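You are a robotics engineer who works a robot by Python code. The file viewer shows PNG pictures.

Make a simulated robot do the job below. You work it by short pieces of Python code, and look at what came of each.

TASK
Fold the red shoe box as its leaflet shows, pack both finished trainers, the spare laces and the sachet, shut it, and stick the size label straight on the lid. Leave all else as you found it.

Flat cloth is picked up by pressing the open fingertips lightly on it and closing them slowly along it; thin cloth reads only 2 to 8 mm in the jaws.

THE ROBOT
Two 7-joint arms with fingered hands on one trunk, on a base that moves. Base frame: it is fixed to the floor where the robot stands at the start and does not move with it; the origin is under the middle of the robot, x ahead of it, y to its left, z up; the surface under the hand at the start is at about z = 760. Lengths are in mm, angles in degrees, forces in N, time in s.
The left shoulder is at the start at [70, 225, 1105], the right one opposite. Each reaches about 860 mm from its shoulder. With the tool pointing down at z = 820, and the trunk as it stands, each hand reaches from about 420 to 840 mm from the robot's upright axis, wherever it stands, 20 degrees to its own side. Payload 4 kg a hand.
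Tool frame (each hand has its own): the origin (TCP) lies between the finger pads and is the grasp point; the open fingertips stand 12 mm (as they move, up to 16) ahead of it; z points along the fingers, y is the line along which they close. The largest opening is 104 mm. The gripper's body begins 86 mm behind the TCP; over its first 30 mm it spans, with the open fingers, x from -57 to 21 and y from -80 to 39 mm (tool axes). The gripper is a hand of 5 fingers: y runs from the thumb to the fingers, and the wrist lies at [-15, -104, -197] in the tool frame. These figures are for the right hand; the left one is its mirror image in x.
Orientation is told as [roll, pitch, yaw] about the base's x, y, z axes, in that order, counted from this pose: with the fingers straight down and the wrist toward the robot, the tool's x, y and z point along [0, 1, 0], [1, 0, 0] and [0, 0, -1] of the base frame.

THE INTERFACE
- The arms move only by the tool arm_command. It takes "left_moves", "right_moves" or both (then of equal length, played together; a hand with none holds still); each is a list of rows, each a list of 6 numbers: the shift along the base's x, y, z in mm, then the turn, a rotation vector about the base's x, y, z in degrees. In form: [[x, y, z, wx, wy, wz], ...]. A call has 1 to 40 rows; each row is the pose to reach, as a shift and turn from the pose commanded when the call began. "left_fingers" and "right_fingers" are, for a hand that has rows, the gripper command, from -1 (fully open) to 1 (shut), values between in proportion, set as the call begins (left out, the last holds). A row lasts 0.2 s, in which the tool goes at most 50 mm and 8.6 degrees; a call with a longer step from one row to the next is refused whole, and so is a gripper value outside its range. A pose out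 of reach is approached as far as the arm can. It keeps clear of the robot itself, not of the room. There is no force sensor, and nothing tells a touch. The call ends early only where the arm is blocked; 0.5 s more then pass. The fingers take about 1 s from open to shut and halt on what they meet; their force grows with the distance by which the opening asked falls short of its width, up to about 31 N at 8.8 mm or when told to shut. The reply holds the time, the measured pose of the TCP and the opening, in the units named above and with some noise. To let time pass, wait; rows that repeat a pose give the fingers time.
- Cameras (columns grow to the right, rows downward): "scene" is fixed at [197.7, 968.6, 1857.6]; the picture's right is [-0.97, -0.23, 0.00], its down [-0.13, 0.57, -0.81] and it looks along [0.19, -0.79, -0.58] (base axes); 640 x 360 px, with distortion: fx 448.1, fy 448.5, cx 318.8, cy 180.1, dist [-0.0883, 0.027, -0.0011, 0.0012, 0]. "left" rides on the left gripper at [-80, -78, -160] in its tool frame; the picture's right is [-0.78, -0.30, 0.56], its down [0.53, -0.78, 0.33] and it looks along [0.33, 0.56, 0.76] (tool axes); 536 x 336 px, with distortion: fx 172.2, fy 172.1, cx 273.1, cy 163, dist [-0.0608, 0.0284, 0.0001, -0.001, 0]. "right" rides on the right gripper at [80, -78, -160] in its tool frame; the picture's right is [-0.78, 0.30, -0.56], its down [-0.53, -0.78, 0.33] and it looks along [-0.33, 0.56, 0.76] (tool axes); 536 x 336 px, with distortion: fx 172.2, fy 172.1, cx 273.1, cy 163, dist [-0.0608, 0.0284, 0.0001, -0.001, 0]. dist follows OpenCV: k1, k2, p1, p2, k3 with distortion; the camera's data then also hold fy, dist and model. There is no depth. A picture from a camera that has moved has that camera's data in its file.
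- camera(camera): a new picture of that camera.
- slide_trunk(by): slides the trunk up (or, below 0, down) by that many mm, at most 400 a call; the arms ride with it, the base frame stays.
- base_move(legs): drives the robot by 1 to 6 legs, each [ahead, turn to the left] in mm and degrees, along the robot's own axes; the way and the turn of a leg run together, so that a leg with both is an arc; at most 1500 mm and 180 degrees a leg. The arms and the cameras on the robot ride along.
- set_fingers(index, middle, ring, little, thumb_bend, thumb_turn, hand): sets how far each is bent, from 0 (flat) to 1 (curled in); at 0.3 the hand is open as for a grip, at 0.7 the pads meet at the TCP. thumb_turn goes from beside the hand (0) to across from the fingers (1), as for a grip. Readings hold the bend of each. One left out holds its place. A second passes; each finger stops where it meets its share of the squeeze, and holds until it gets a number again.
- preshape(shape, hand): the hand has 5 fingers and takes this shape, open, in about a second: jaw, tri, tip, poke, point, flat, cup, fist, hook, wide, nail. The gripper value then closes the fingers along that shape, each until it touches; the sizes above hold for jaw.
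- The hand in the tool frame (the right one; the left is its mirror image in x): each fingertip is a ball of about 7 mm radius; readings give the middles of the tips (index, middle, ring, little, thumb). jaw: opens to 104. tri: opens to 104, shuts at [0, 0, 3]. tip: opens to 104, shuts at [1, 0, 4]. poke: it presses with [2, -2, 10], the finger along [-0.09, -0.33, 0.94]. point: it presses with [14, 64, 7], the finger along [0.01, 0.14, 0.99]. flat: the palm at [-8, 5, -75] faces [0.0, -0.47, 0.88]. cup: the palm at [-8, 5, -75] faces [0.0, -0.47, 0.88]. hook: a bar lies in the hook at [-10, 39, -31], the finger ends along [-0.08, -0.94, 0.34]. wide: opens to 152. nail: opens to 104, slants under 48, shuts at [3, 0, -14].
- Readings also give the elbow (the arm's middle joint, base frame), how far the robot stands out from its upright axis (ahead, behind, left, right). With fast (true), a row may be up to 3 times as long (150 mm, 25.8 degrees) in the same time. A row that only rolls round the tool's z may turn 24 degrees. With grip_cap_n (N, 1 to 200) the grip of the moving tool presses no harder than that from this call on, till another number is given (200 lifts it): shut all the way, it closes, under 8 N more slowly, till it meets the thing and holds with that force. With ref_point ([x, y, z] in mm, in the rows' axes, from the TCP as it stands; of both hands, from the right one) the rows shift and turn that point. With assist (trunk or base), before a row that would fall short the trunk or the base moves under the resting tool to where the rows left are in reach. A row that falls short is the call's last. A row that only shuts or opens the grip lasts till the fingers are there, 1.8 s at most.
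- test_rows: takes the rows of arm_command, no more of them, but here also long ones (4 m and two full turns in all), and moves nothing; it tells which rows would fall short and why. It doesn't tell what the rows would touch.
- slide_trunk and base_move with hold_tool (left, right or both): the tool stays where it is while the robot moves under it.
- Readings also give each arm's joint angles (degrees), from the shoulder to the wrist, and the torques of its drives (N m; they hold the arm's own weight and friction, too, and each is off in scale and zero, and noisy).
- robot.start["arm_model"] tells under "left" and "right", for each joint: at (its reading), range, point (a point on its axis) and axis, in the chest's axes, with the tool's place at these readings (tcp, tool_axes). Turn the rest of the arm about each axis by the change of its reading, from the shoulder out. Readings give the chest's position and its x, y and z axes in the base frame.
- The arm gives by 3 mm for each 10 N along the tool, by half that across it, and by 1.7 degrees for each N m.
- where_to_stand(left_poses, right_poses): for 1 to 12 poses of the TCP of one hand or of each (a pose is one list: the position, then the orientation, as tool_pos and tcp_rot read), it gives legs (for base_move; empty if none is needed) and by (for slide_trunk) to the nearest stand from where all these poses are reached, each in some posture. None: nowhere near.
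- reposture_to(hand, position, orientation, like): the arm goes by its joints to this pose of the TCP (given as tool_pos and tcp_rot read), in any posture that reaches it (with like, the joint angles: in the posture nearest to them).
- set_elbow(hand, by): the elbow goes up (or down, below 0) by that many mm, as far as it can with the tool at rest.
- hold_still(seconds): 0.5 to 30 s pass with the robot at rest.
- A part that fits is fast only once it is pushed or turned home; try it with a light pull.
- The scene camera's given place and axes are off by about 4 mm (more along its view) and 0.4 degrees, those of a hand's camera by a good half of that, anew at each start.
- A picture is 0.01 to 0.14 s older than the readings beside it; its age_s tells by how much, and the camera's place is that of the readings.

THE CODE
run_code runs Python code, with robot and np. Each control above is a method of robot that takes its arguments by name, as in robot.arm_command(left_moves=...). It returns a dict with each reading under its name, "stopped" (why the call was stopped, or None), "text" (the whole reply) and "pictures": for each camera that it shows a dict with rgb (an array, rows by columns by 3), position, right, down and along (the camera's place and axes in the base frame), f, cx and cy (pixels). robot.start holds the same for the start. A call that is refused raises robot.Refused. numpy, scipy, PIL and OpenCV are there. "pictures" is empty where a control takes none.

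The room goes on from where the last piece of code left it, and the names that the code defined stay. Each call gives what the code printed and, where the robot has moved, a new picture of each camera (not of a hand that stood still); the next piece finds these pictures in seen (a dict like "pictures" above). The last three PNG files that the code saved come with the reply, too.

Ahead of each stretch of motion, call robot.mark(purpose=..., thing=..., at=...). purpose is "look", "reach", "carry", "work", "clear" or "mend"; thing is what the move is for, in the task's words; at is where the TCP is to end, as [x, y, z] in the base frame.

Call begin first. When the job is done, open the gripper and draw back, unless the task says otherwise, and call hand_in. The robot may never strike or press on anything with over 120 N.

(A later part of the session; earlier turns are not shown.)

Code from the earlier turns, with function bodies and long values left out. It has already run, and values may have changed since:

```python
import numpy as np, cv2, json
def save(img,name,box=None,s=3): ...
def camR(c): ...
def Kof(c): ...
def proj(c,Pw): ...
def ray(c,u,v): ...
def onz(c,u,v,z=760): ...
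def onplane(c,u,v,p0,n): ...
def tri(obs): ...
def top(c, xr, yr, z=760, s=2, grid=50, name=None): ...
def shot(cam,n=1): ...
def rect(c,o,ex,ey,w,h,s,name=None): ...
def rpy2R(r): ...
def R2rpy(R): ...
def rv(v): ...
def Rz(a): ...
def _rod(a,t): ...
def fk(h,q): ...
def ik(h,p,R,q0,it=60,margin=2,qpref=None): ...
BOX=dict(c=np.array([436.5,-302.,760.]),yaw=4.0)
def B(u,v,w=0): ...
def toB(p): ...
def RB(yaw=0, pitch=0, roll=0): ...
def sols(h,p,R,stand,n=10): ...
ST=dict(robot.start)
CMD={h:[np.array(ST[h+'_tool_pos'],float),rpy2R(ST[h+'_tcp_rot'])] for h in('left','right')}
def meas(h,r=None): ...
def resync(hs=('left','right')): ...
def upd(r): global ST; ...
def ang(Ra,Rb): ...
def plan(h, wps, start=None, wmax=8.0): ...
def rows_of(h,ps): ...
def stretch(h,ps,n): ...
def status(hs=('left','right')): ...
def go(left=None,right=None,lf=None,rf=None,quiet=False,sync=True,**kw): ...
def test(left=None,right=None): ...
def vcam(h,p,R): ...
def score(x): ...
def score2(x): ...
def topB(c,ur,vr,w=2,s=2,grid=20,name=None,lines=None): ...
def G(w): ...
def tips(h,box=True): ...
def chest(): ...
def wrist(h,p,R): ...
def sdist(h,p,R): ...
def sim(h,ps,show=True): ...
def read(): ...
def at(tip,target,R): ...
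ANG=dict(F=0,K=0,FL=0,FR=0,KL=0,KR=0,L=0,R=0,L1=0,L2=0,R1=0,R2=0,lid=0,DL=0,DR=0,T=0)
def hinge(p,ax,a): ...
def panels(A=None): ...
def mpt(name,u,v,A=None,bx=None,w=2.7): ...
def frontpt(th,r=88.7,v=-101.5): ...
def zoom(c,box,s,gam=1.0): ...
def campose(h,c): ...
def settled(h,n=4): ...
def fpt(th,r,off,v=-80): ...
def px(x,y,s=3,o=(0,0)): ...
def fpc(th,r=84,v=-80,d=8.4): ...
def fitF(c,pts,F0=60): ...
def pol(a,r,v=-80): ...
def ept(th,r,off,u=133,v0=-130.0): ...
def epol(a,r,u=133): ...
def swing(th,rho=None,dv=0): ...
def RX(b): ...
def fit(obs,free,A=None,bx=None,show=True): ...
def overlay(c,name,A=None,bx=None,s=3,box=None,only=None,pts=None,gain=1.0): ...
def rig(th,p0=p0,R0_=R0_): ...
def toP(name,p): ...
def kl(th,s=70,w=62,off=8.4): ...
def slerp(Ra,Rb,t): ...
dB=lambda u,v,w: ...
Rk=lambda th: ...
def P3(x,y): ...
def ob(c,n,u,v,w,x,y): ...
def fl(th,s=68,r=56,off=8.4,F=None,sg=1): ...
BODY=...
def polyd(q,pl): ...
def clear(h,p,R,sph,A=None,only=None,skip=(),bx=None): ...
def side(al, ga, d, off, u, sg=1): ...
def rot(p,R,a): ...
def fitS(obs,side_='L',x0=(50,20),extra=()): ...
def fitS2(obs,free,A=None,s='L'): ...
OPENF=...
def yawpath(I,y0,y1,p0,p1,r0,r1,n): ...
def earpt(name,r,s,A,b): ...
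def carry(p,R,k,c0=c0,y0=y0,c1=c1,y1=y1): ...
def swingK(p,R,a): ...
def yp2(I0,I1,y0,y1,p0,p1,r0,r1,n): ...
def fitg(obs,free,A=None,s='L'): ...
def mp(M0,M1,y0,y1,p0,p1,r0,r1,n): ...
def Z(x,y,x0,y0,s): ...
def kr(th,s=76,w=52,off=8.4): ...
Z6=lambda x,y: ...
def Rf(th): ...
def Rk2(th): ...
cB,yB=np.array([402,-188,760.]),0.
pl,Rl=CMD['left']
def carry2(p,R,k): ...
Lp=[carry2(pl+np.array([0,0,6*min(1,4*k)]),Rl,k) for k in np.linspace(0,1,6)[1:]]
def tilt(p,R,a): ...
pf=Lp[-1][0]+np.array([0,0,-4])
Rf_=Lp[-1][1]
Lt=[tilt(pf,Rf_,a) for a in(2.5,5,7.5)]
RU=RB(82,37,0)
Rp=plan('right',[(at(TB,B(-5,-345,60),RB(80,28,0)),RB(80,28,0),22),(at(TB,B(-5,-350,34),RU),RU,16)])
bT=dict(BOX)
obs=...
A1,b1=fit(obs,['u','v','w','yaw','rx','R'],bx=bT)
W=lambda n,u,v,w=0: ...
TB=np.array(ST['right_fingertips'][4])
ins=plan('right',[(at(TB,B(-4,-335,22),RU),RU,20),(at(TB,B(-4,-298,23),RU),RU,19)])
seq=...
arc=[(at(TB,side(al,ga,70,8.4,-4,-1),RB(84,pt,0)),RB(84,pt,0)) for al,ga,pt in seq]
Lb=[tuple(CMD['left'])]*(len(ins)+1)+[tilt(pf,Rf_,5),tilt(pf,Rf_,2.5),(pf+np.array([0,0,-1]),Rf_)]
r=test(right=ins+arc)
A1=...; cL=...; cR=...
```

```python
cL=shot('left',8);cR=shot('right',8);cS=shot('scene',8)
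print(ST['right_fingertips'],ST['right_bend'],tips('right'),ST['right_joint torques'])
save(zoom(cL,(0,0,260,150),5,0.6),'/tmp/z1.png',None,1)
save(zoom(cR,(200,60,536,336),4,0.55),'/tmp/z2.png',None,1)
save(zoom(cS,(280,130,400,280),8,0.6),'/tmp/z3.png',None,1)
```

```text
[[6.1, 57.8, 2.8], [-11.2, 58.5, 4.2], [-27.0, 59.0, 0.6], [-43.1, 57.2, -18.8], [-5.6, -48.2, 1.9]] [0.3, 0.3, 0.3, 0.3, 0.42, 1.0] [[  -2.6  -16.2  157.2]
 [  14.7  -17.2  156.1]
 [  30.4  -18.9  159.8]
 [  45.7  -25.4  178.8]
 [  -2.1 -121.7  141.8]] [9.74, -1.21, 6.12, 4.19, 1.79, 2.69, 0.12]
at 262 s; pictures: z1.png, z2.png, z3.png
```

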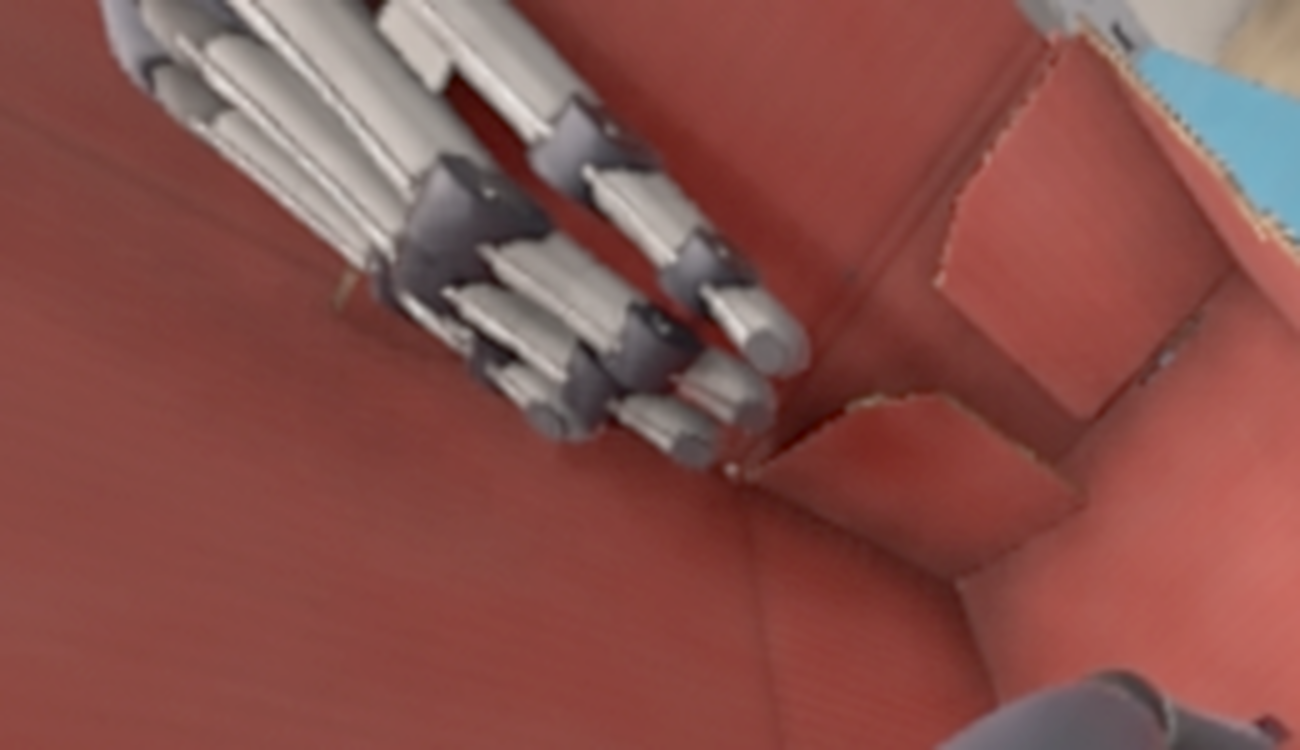

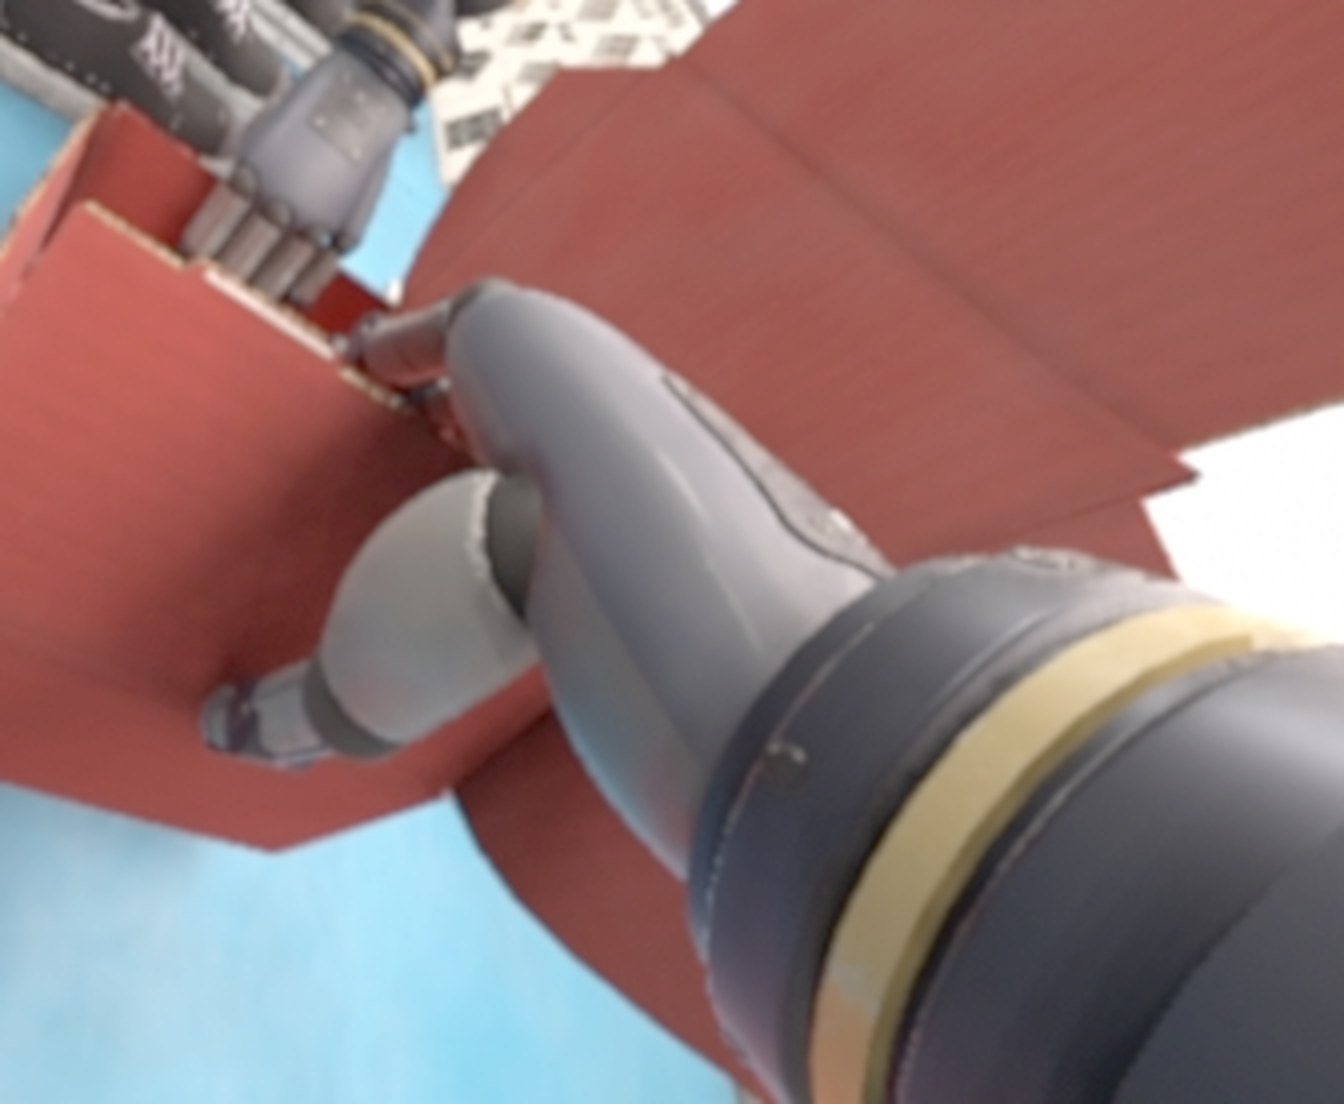

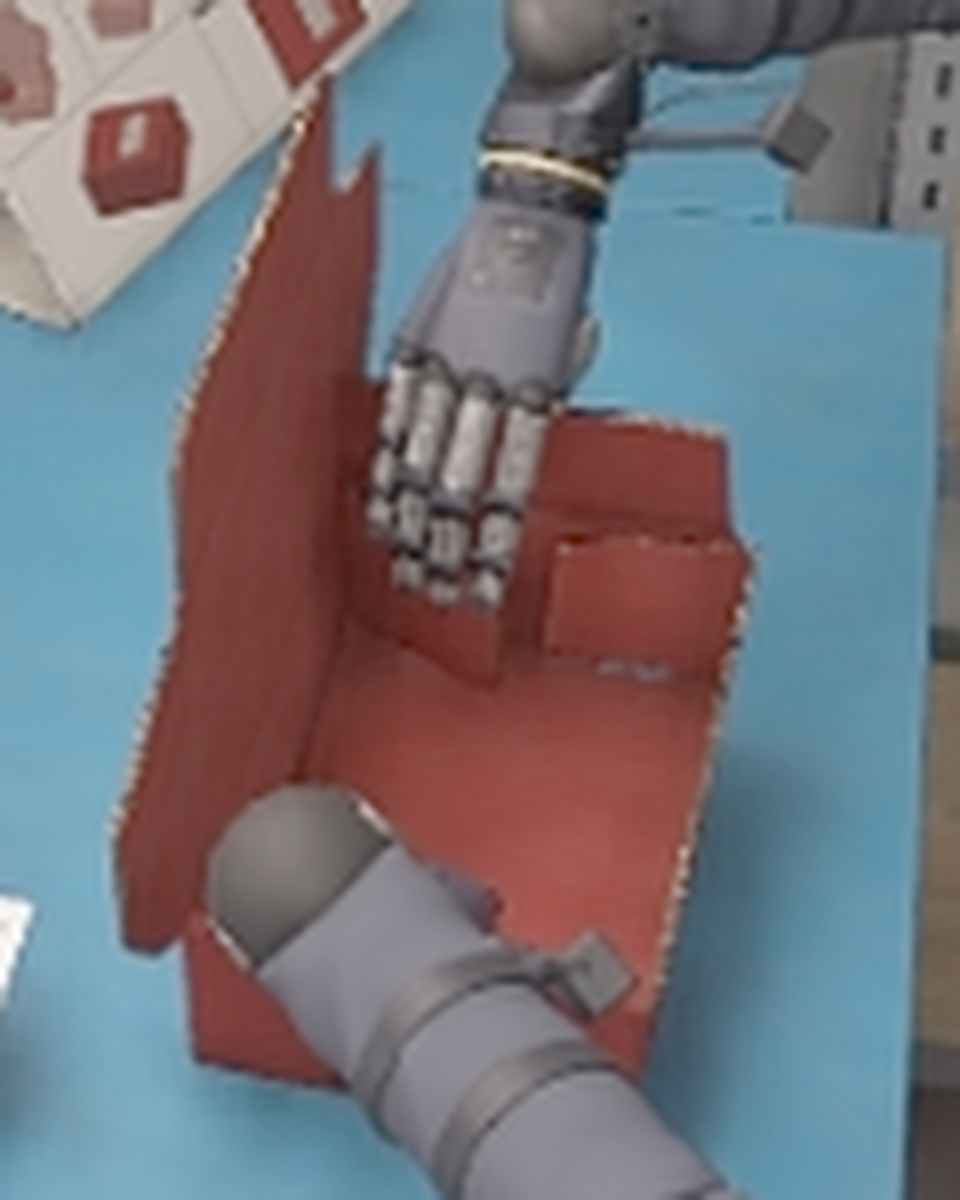

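```python
Rb=RB(84,15,0)
bk=plan('right',[(at(TB,side(76,14,66,8.4,-4,-1),Rb),Rb,15)])
robot.mark(purpose='mend',thing='red shoe box: right side wall caught on the lid',at=bk[-1][0].round().tolist())
go(right=bk);status(('left',));print(ST['right_bend'],tips('right'),ST['left_fingertips'])
A1={'R':76,'R1':7,'R2':7}
cL=shot('left',3);cR=shot('right',3)
overlay(cL,'/tmp/l.png',A1,gain=1.3);overlay(cR,'/tmp/r.png',A1,gain=1.3)
```

```text
right box [  -2.2 -151.6  167.8] pos [ 398.9 -335.6  927.8] rpy [0.1, -15.3, 84.3] err [ 0.7  1.7 -0.9] 0.3 w 68.7 q [35, 66, -40, 113, 111, -59, -53] elb [152, -675, 1067]
left box [-14.5 145.   32. ] pos [385.  -39.1 792. ] rpy [0.2, -0.4, -96.4] err [-0.7  0.5  4. ] 0.5 w 15.8 q [44, 39, -61, 98, 86, -68, -58] elb [182, 269, 996]
[0.3, 0.3, 0.3, 0.3, 0.58, 1.0] [[  -2.4  -94.8  180.4]
 [  15.   -95.5  179.2]
 [  30.6  -97.6  182.7]
 [  46.  -106.1  201. ]
 [  -0.  -175.9  162.7]] [[-6.3, 28.5, 3.2], [9.7, 29.6, 3.3], [27.3, 26.9, -0.3], [43.1, 30.0, -12.6], [-1.0, 10.9, -0.6]]
at 264 s; pictures: scene, right, left, l.png, r.png
```

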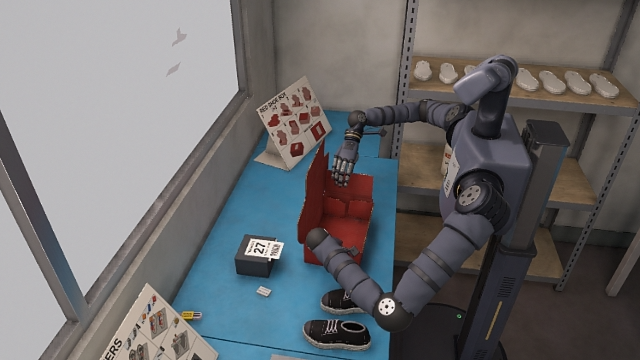

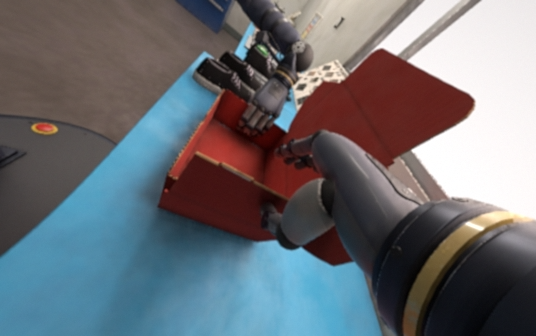

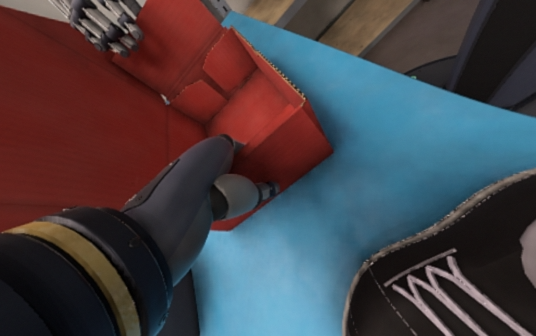

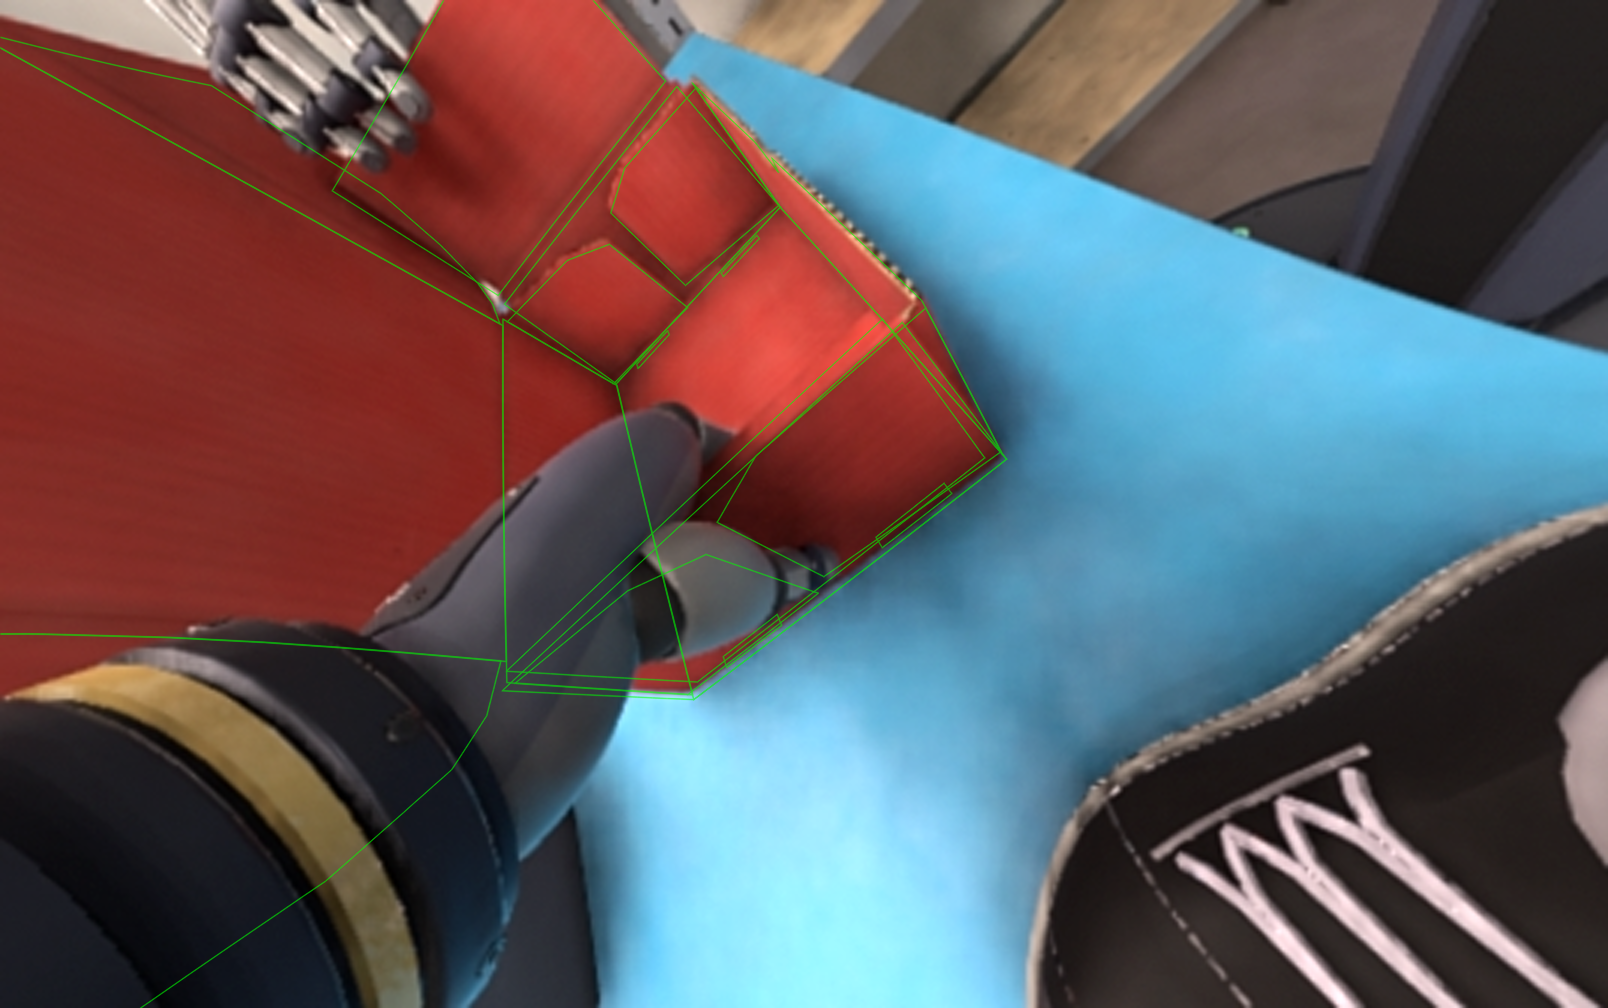

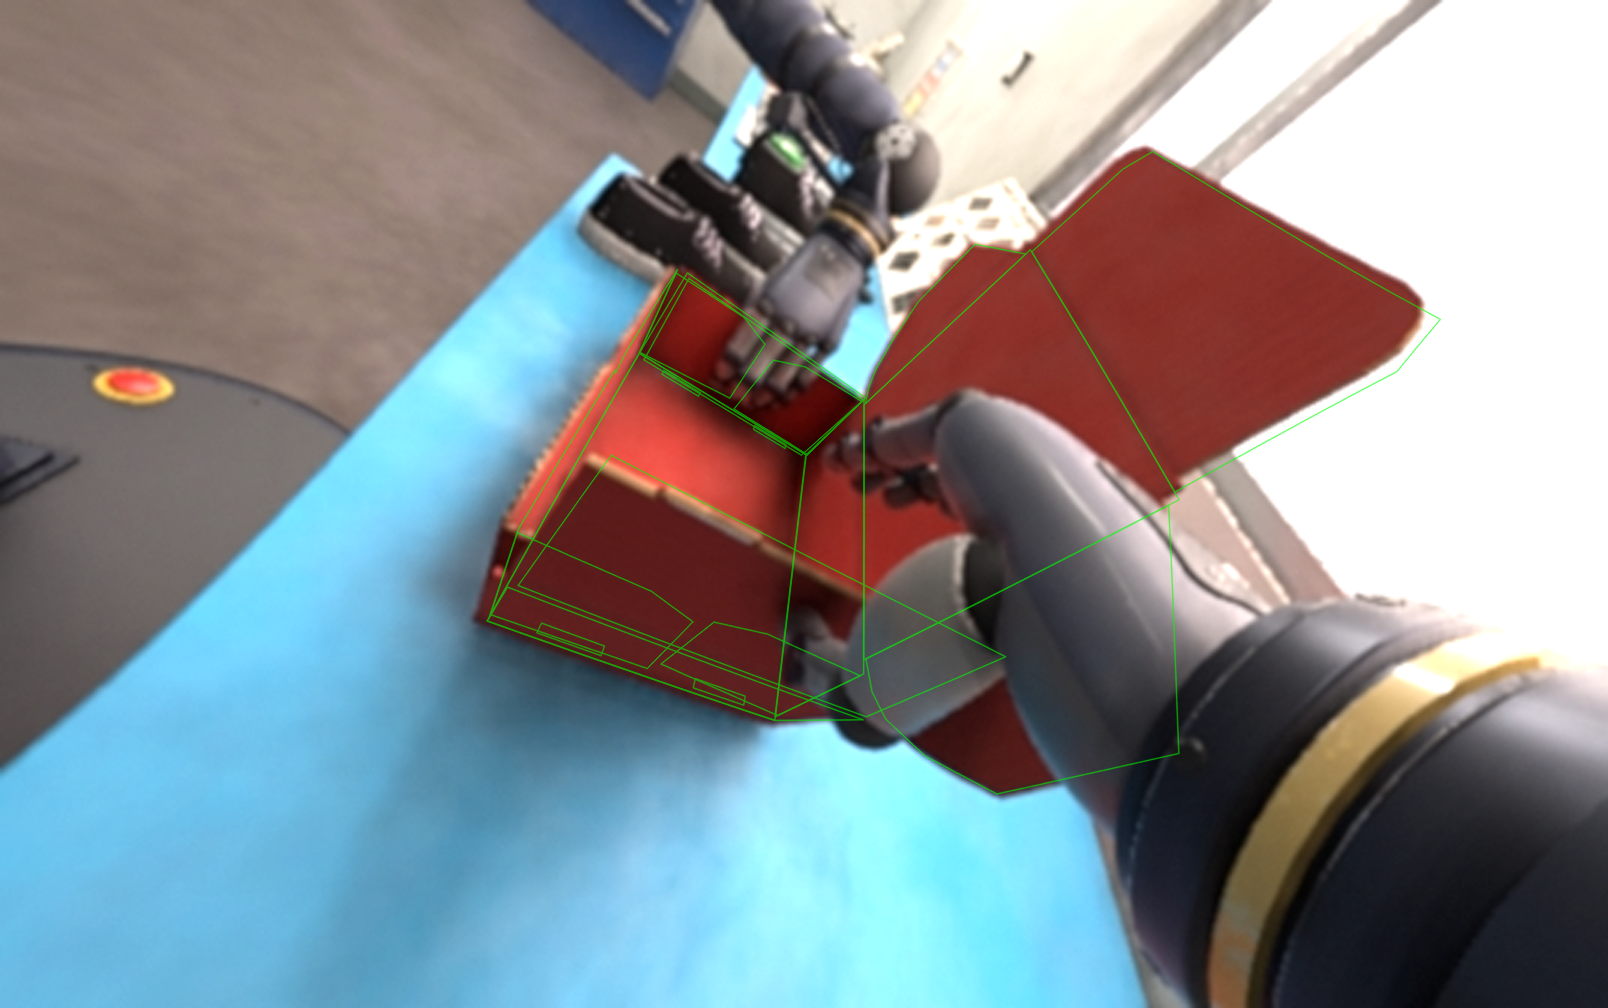

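```python
cL=shot('left',8);cR=shot('right',8);cS=shot('scene',8)
obs=[ob(cL,'base',-92,134,0,1001,453),ob(cL,'base',92,134,0,694,692),ob(cL,'F',-183,-130.5,2,696,77),ob(cL,'R',-92,-225,2,670,79),ob(cL,'KR',165,-218,2,608,240),ob(cL,'FR',-165,-218,2,610,210),
ob(cR,'base',-92,-134,0,473,620),ob(cR,'base',92,-134,0,776,723),ob(cR,'F',-183,-130.5,1.4,503,521),ob(cR,'R2',-86,-322,1.4,590,458),ob(cR,'F',-183,131,1.4,671,267),ob(cR,'DR',260,-204,2.7,1002,797),ob(cR,'DL',328,204,2.7,972,243),ob(cR,'K',183,124,2.7,864,399),ob(cR,'T',362,-117,2.7,1176,474)]
A1,b1=fit(obs,['u','v','yaw','F','K','lid','R','R2','DR'],{'R':76,'R1':7,'R2':7})
overlay(cR,'/tmp/r.png',A1,b1,gain=1.5);save(zoom(cL,(0,0,260,150),5,0.6),'/tmp/z1.png',None,1);overlay(cS,'/tmp/s.png',A1,b1,s=8,box=(280,130,400,280),gain=1.5)
```

```text
{'u': -2.4, 'v': -1.6, 'yaw': -0.3, 'F': 84.3, 'K': 90.0, 'lid': 1.0, 'R': 74.4, 'R2': 8.5, 'DR': -5.3} c [ 397.9 -185.6  760. ] yaw -0.0 res [ 3.2  1.5  1.   1.1  0.1 -0.3  3.2  0.7  0.4 -0.2  0.9 -1.7  1.7  1.
 -2.4  0.3  0.7  1.5  1.2  0.6  0.6  0.  -0.2  1.1 -0.1 -0.5 -0.6  1.5
 -3.2  3.8]
at 264 s; pictures: r.png, z1.png, s.png
```

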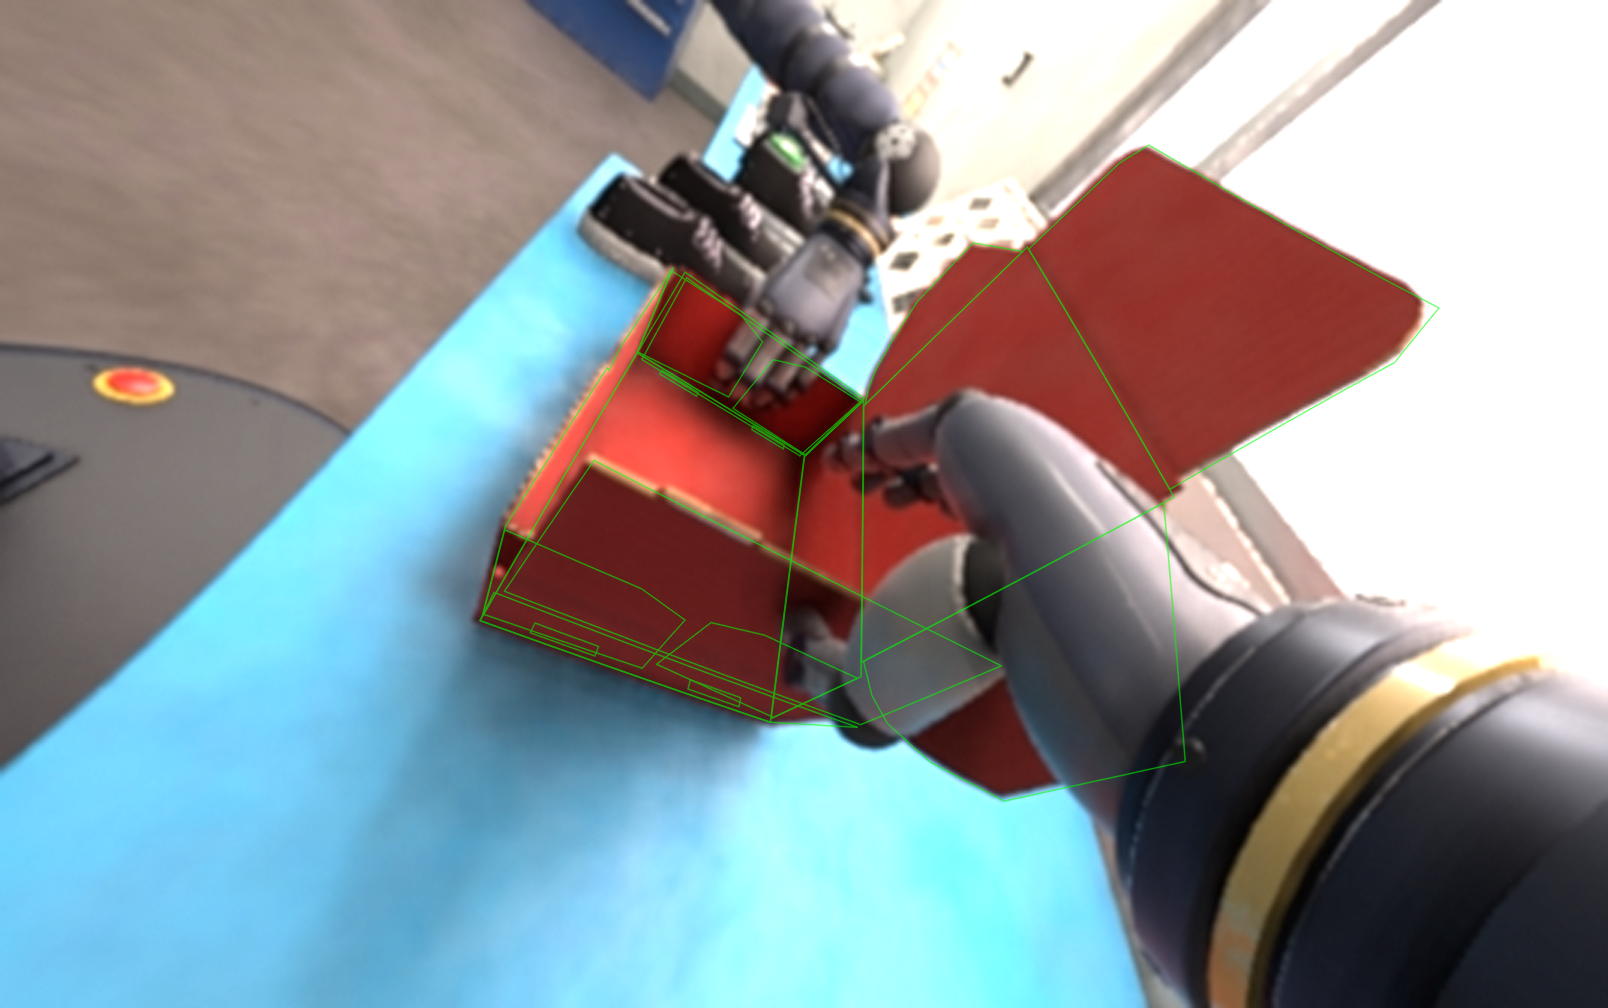

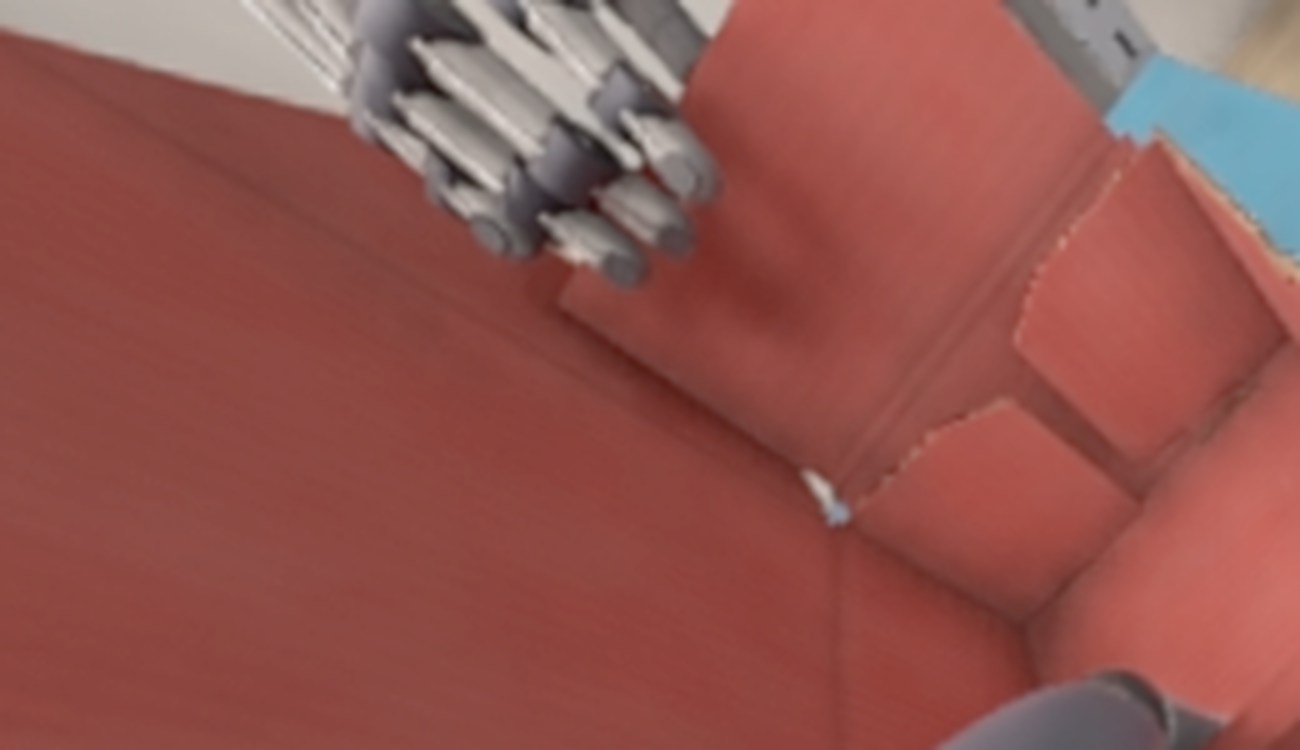

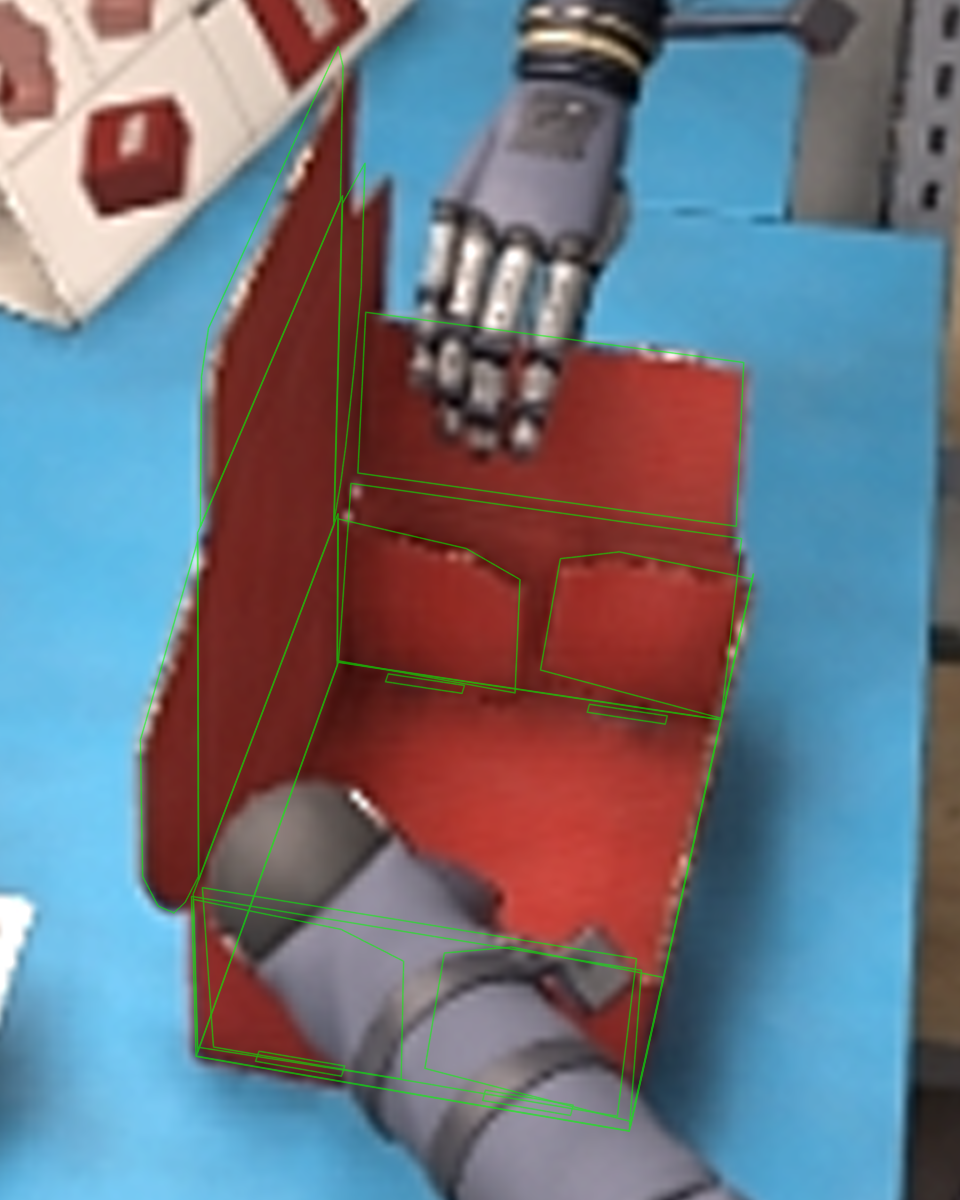

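```python
BOX.update(c=b1['c'].copy(),yaw=b1['yaw']);ANG.update(F=84.5,K=90,lid=1,DR=-5,FR=90,KR=94)
TB2=np.array(ST['right_fingertips'][4]);pr,Rr=CMD['right'];t0=toB(pr+Rr@TB2);print(TB2,t0)
UU=t0[0]+57
sh=plan('right',[(pr+dB(57,4,0),Rr,19)])
seq=[(78,22,14),(80,32,13),(84,43,12),(87,52,11),(88,58,10)]
arc=[(at(TB2,side(al,ga,68,8.4,UU,-1),RB(84,pt,0)),RB(84,pt,0)) for al,ga,pt in seq]
print([toB(p+R@TB2).round().tolist() for p,R in sh+arc])
robot.mark(purpose='work',thing='red shoe box: right inner wall over',at=arc[1][0].round().tolist())
go(right=sh+arc[:2]);status(('left',));print(ST['right_bend'],tips('right'))
A1={'R':80,'R1':16,'R2':16,'lid':-10}
cL=shot('left',3);cR=shot('right',3)
overlay(cL,'/tmp/l.png',A1,gain=1.3);overlay(cR,'/tmp/r.png',A1,gain=1.3)
```

```text
[ -4.7 -24.4  -1.4] [   2.6405699  -176.01126658  163.74084692]
[[17.0, -175.0, 164.0], [31.0, -174.0, 164.0], [45.0, -173.0, 164.0], [60.0, -172.0, 164.0], [60.0, -149.0, 166.0], [60.0, -131.0, 164.0], [60.0, -107.0, 158.0], [60.0, -90.0, 150.0], [60.0, -82.0, 144.0]]
right box [  57.9 -104.9  167.9] pos [ 455.8 -290.5  927.9] rpy [-0.1, -13.0, 84.1] err [ 0.5  1.4 -0.4] 0.1 w 53.8 q [47, 52, -47, 102, 102, -64, -47] elb [219, -628, 1044]
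left box [-12.6 147.   32. ] pos [385.4 -38.6 792. ] rpy [0.3, -0.4, -96.2] err [-0.3  1.   4. ] 0.6 w 15.8 q [44, 39, -60, 98, 86, -68, -57] elb [184, 269, 992]
[0.3, 0.3, 0.3, 0.31, 0.51, 1.0] [[  57.7  -47.6  178.2]
 [  75.   -48.4  177. ]
 [  90.7  -50.3  180.6]
 [ 105.   -58.4  199.5]
 [  54.7 -116.   177.9]]
at 266 s; pictures: scene, right, l.png, r.png
```

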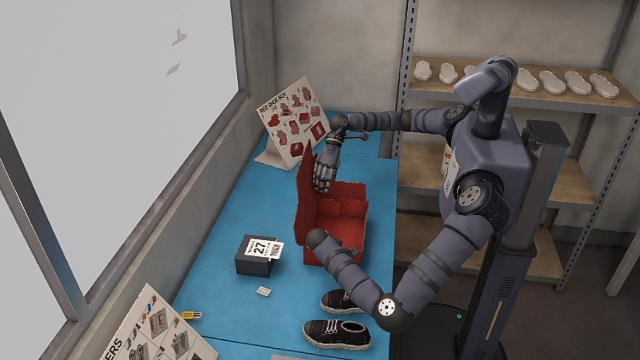

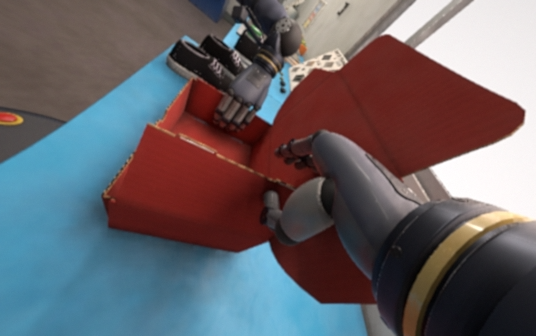

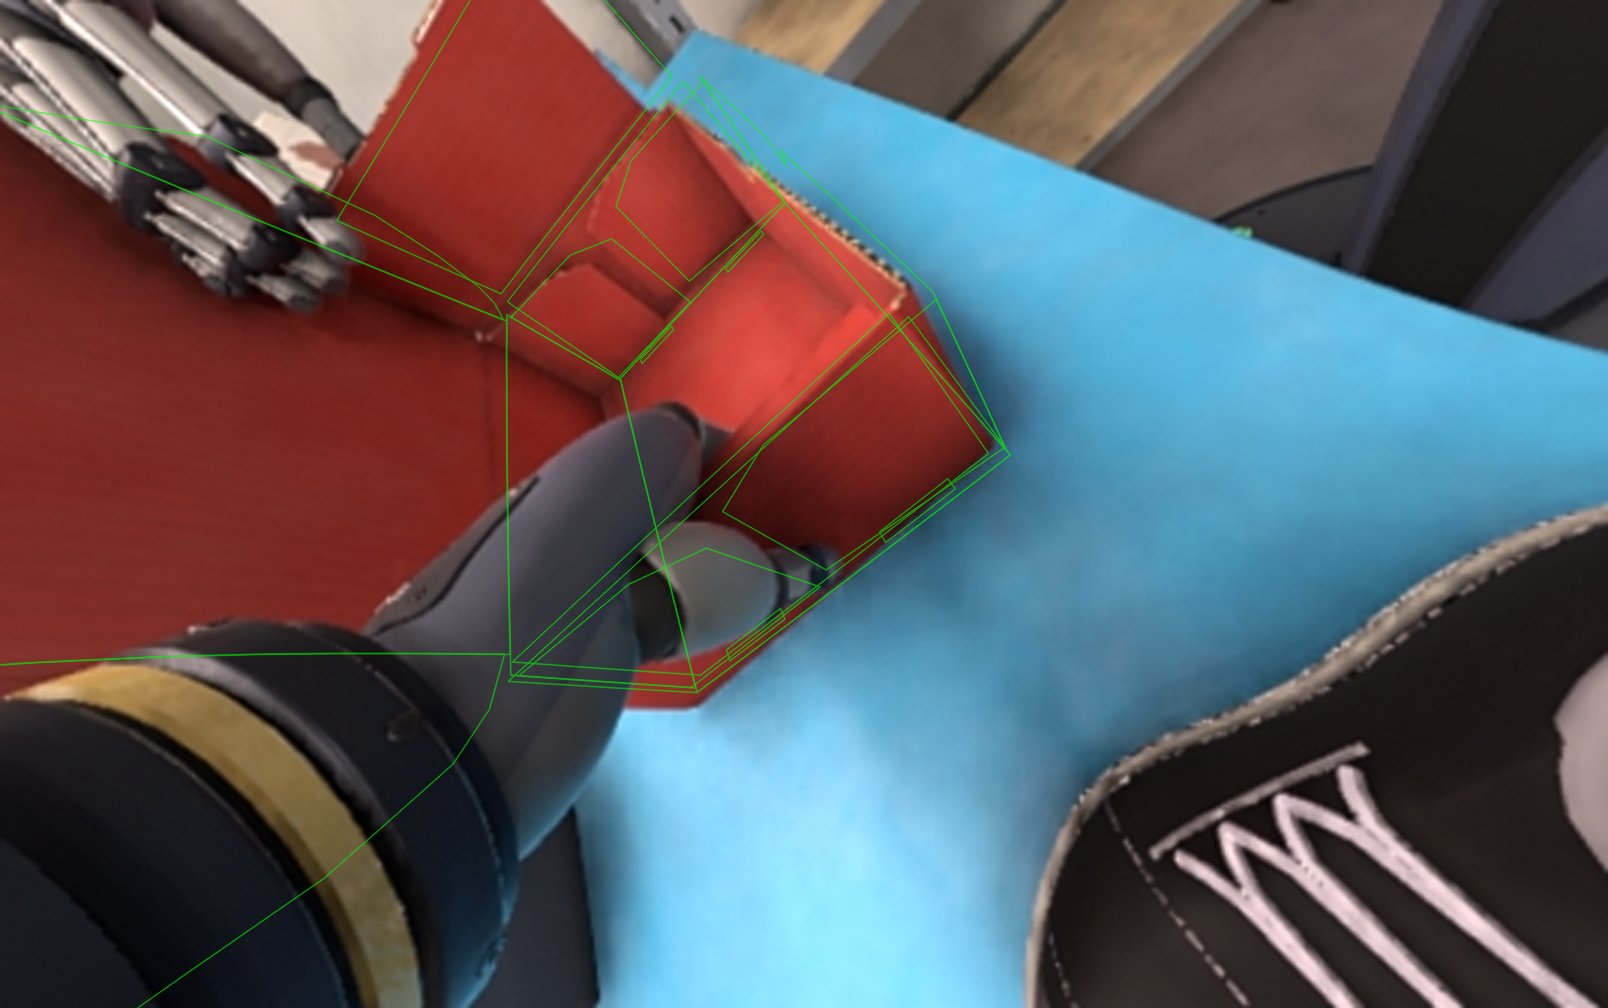

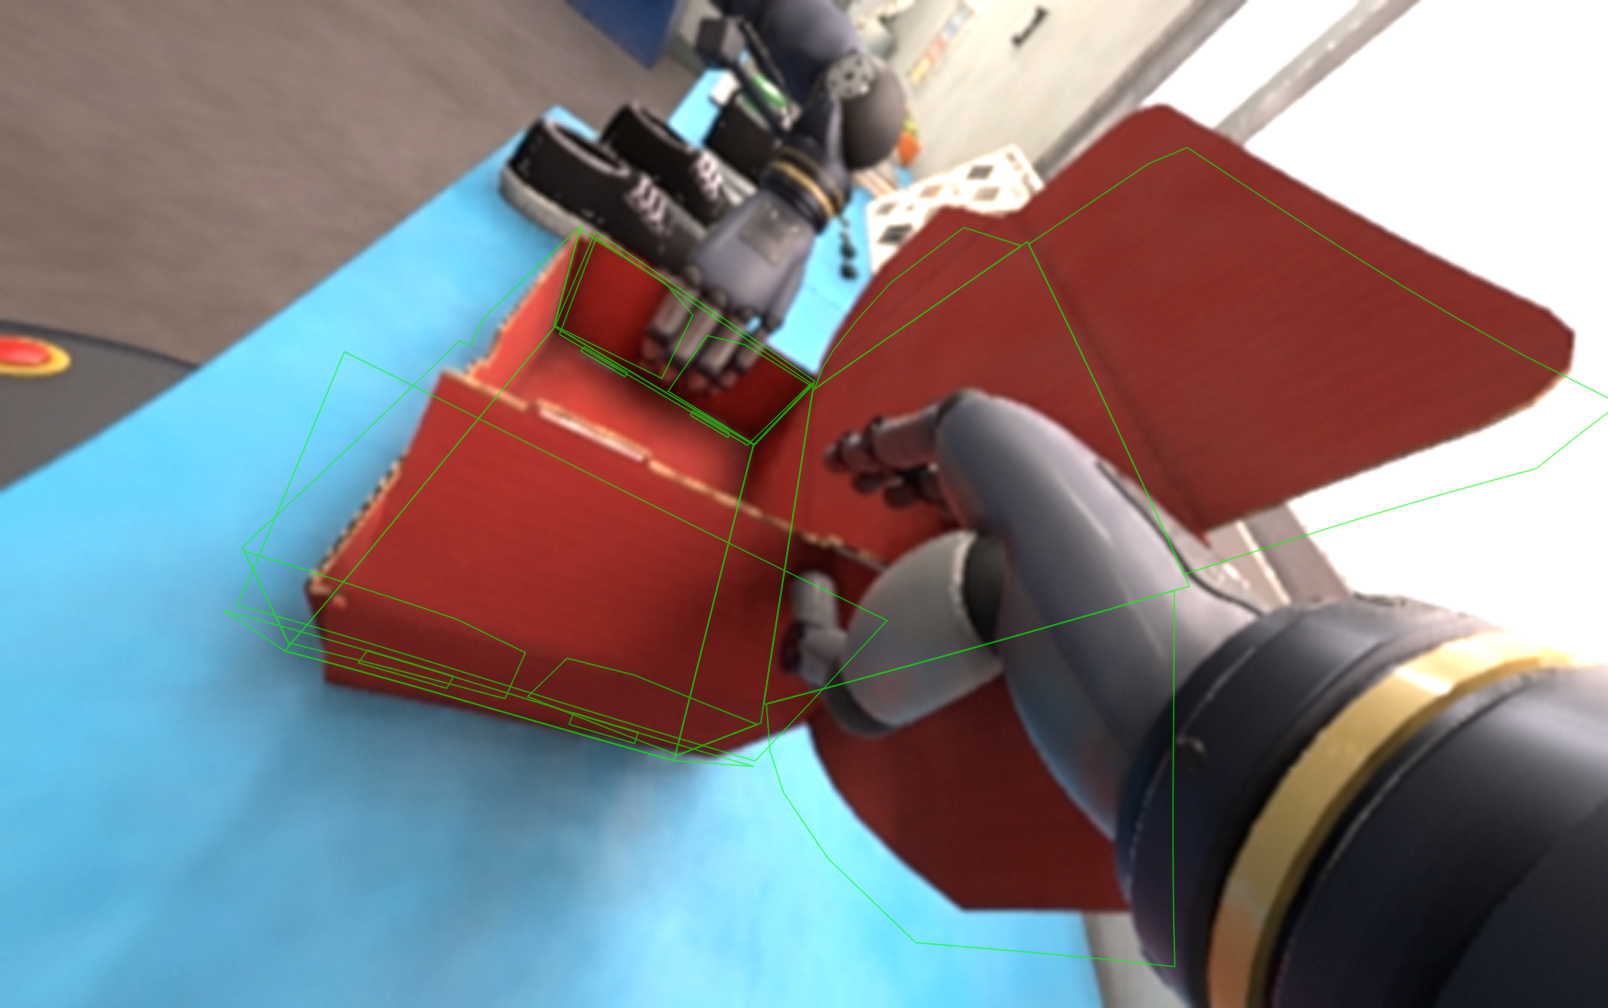

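```python
cL=shot('left',8);cR=shot('right',8)
obs=[ob(cL,'base',-92,134,0,993,441),ob(cL,'base',92,134,0,696,707),ob(cL,'F',-183,-130.5,2,668,104),ob(cL,'R',-92,-225,2,650,109),ob(cL,'KR',165,-218,2,591,263),ob(cL,'K',183,-126,2,484,337),ob(cL,'R2',86,-322,2,334,190),
ob(cR,'base',-92,-134,0,326,684),ob(cR,'F',-183,-130.5,1.4,306,585),ob(cR,'R2',-86,-322,1.4,442,374),ob(cR,'F',-183,131,1.4,578,229),ob(cR,'DR',260,-204,2.7,962,909),ob(cR,'DL',328,204,2.7,941,208),ob(cR,'K',183,124,2.7,815,377),ob(cR,'T',362,-117,2.7,1206,529)]
A1,b1=fitg(obs,['u','v','yaw','F','K','lid','R','R2','DR'],{'R':86,'R1':9,'R2':9},s='R')
overlay(cR,'/tmp/r.png',A1,b1,gain=1.5);save(zoom(cL,(0,0,260,150),5,0.6),'/tmp/z1.png',None,1);overlay(cL,'/tmp/l.png',A1,b1,gain=1.5,s=5,box=(0,0,260,150))
print(ST['right_fingertips'][4])
```

```text
{'u': 9.5, 'v': 0.5, 'yaw': 3.8, 'F': 85.5, 'K': 89.1, 'lid': -4.0, 'R': 89.7, 'R2': 7.2, 'DR': -8.3} c [ 407.4 -185.1  760. ] yaw 3.8 res [  3.    2.7   1.9  -0.1   1.8  -0.7   4.6  -0.2   0.2  -1.    2.3   1.9
 -10.3  18.5  -0.2  -1.7   0.1   0.6  -6.4   1.9   1.    0.7   0.3   1.2
   2.6  -0.5  -0.1   2.4  -8.1   6.3]
[2.1, -8.9, -12.3]
at 266 s; pictures: r.png, z1.png, l.png
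```

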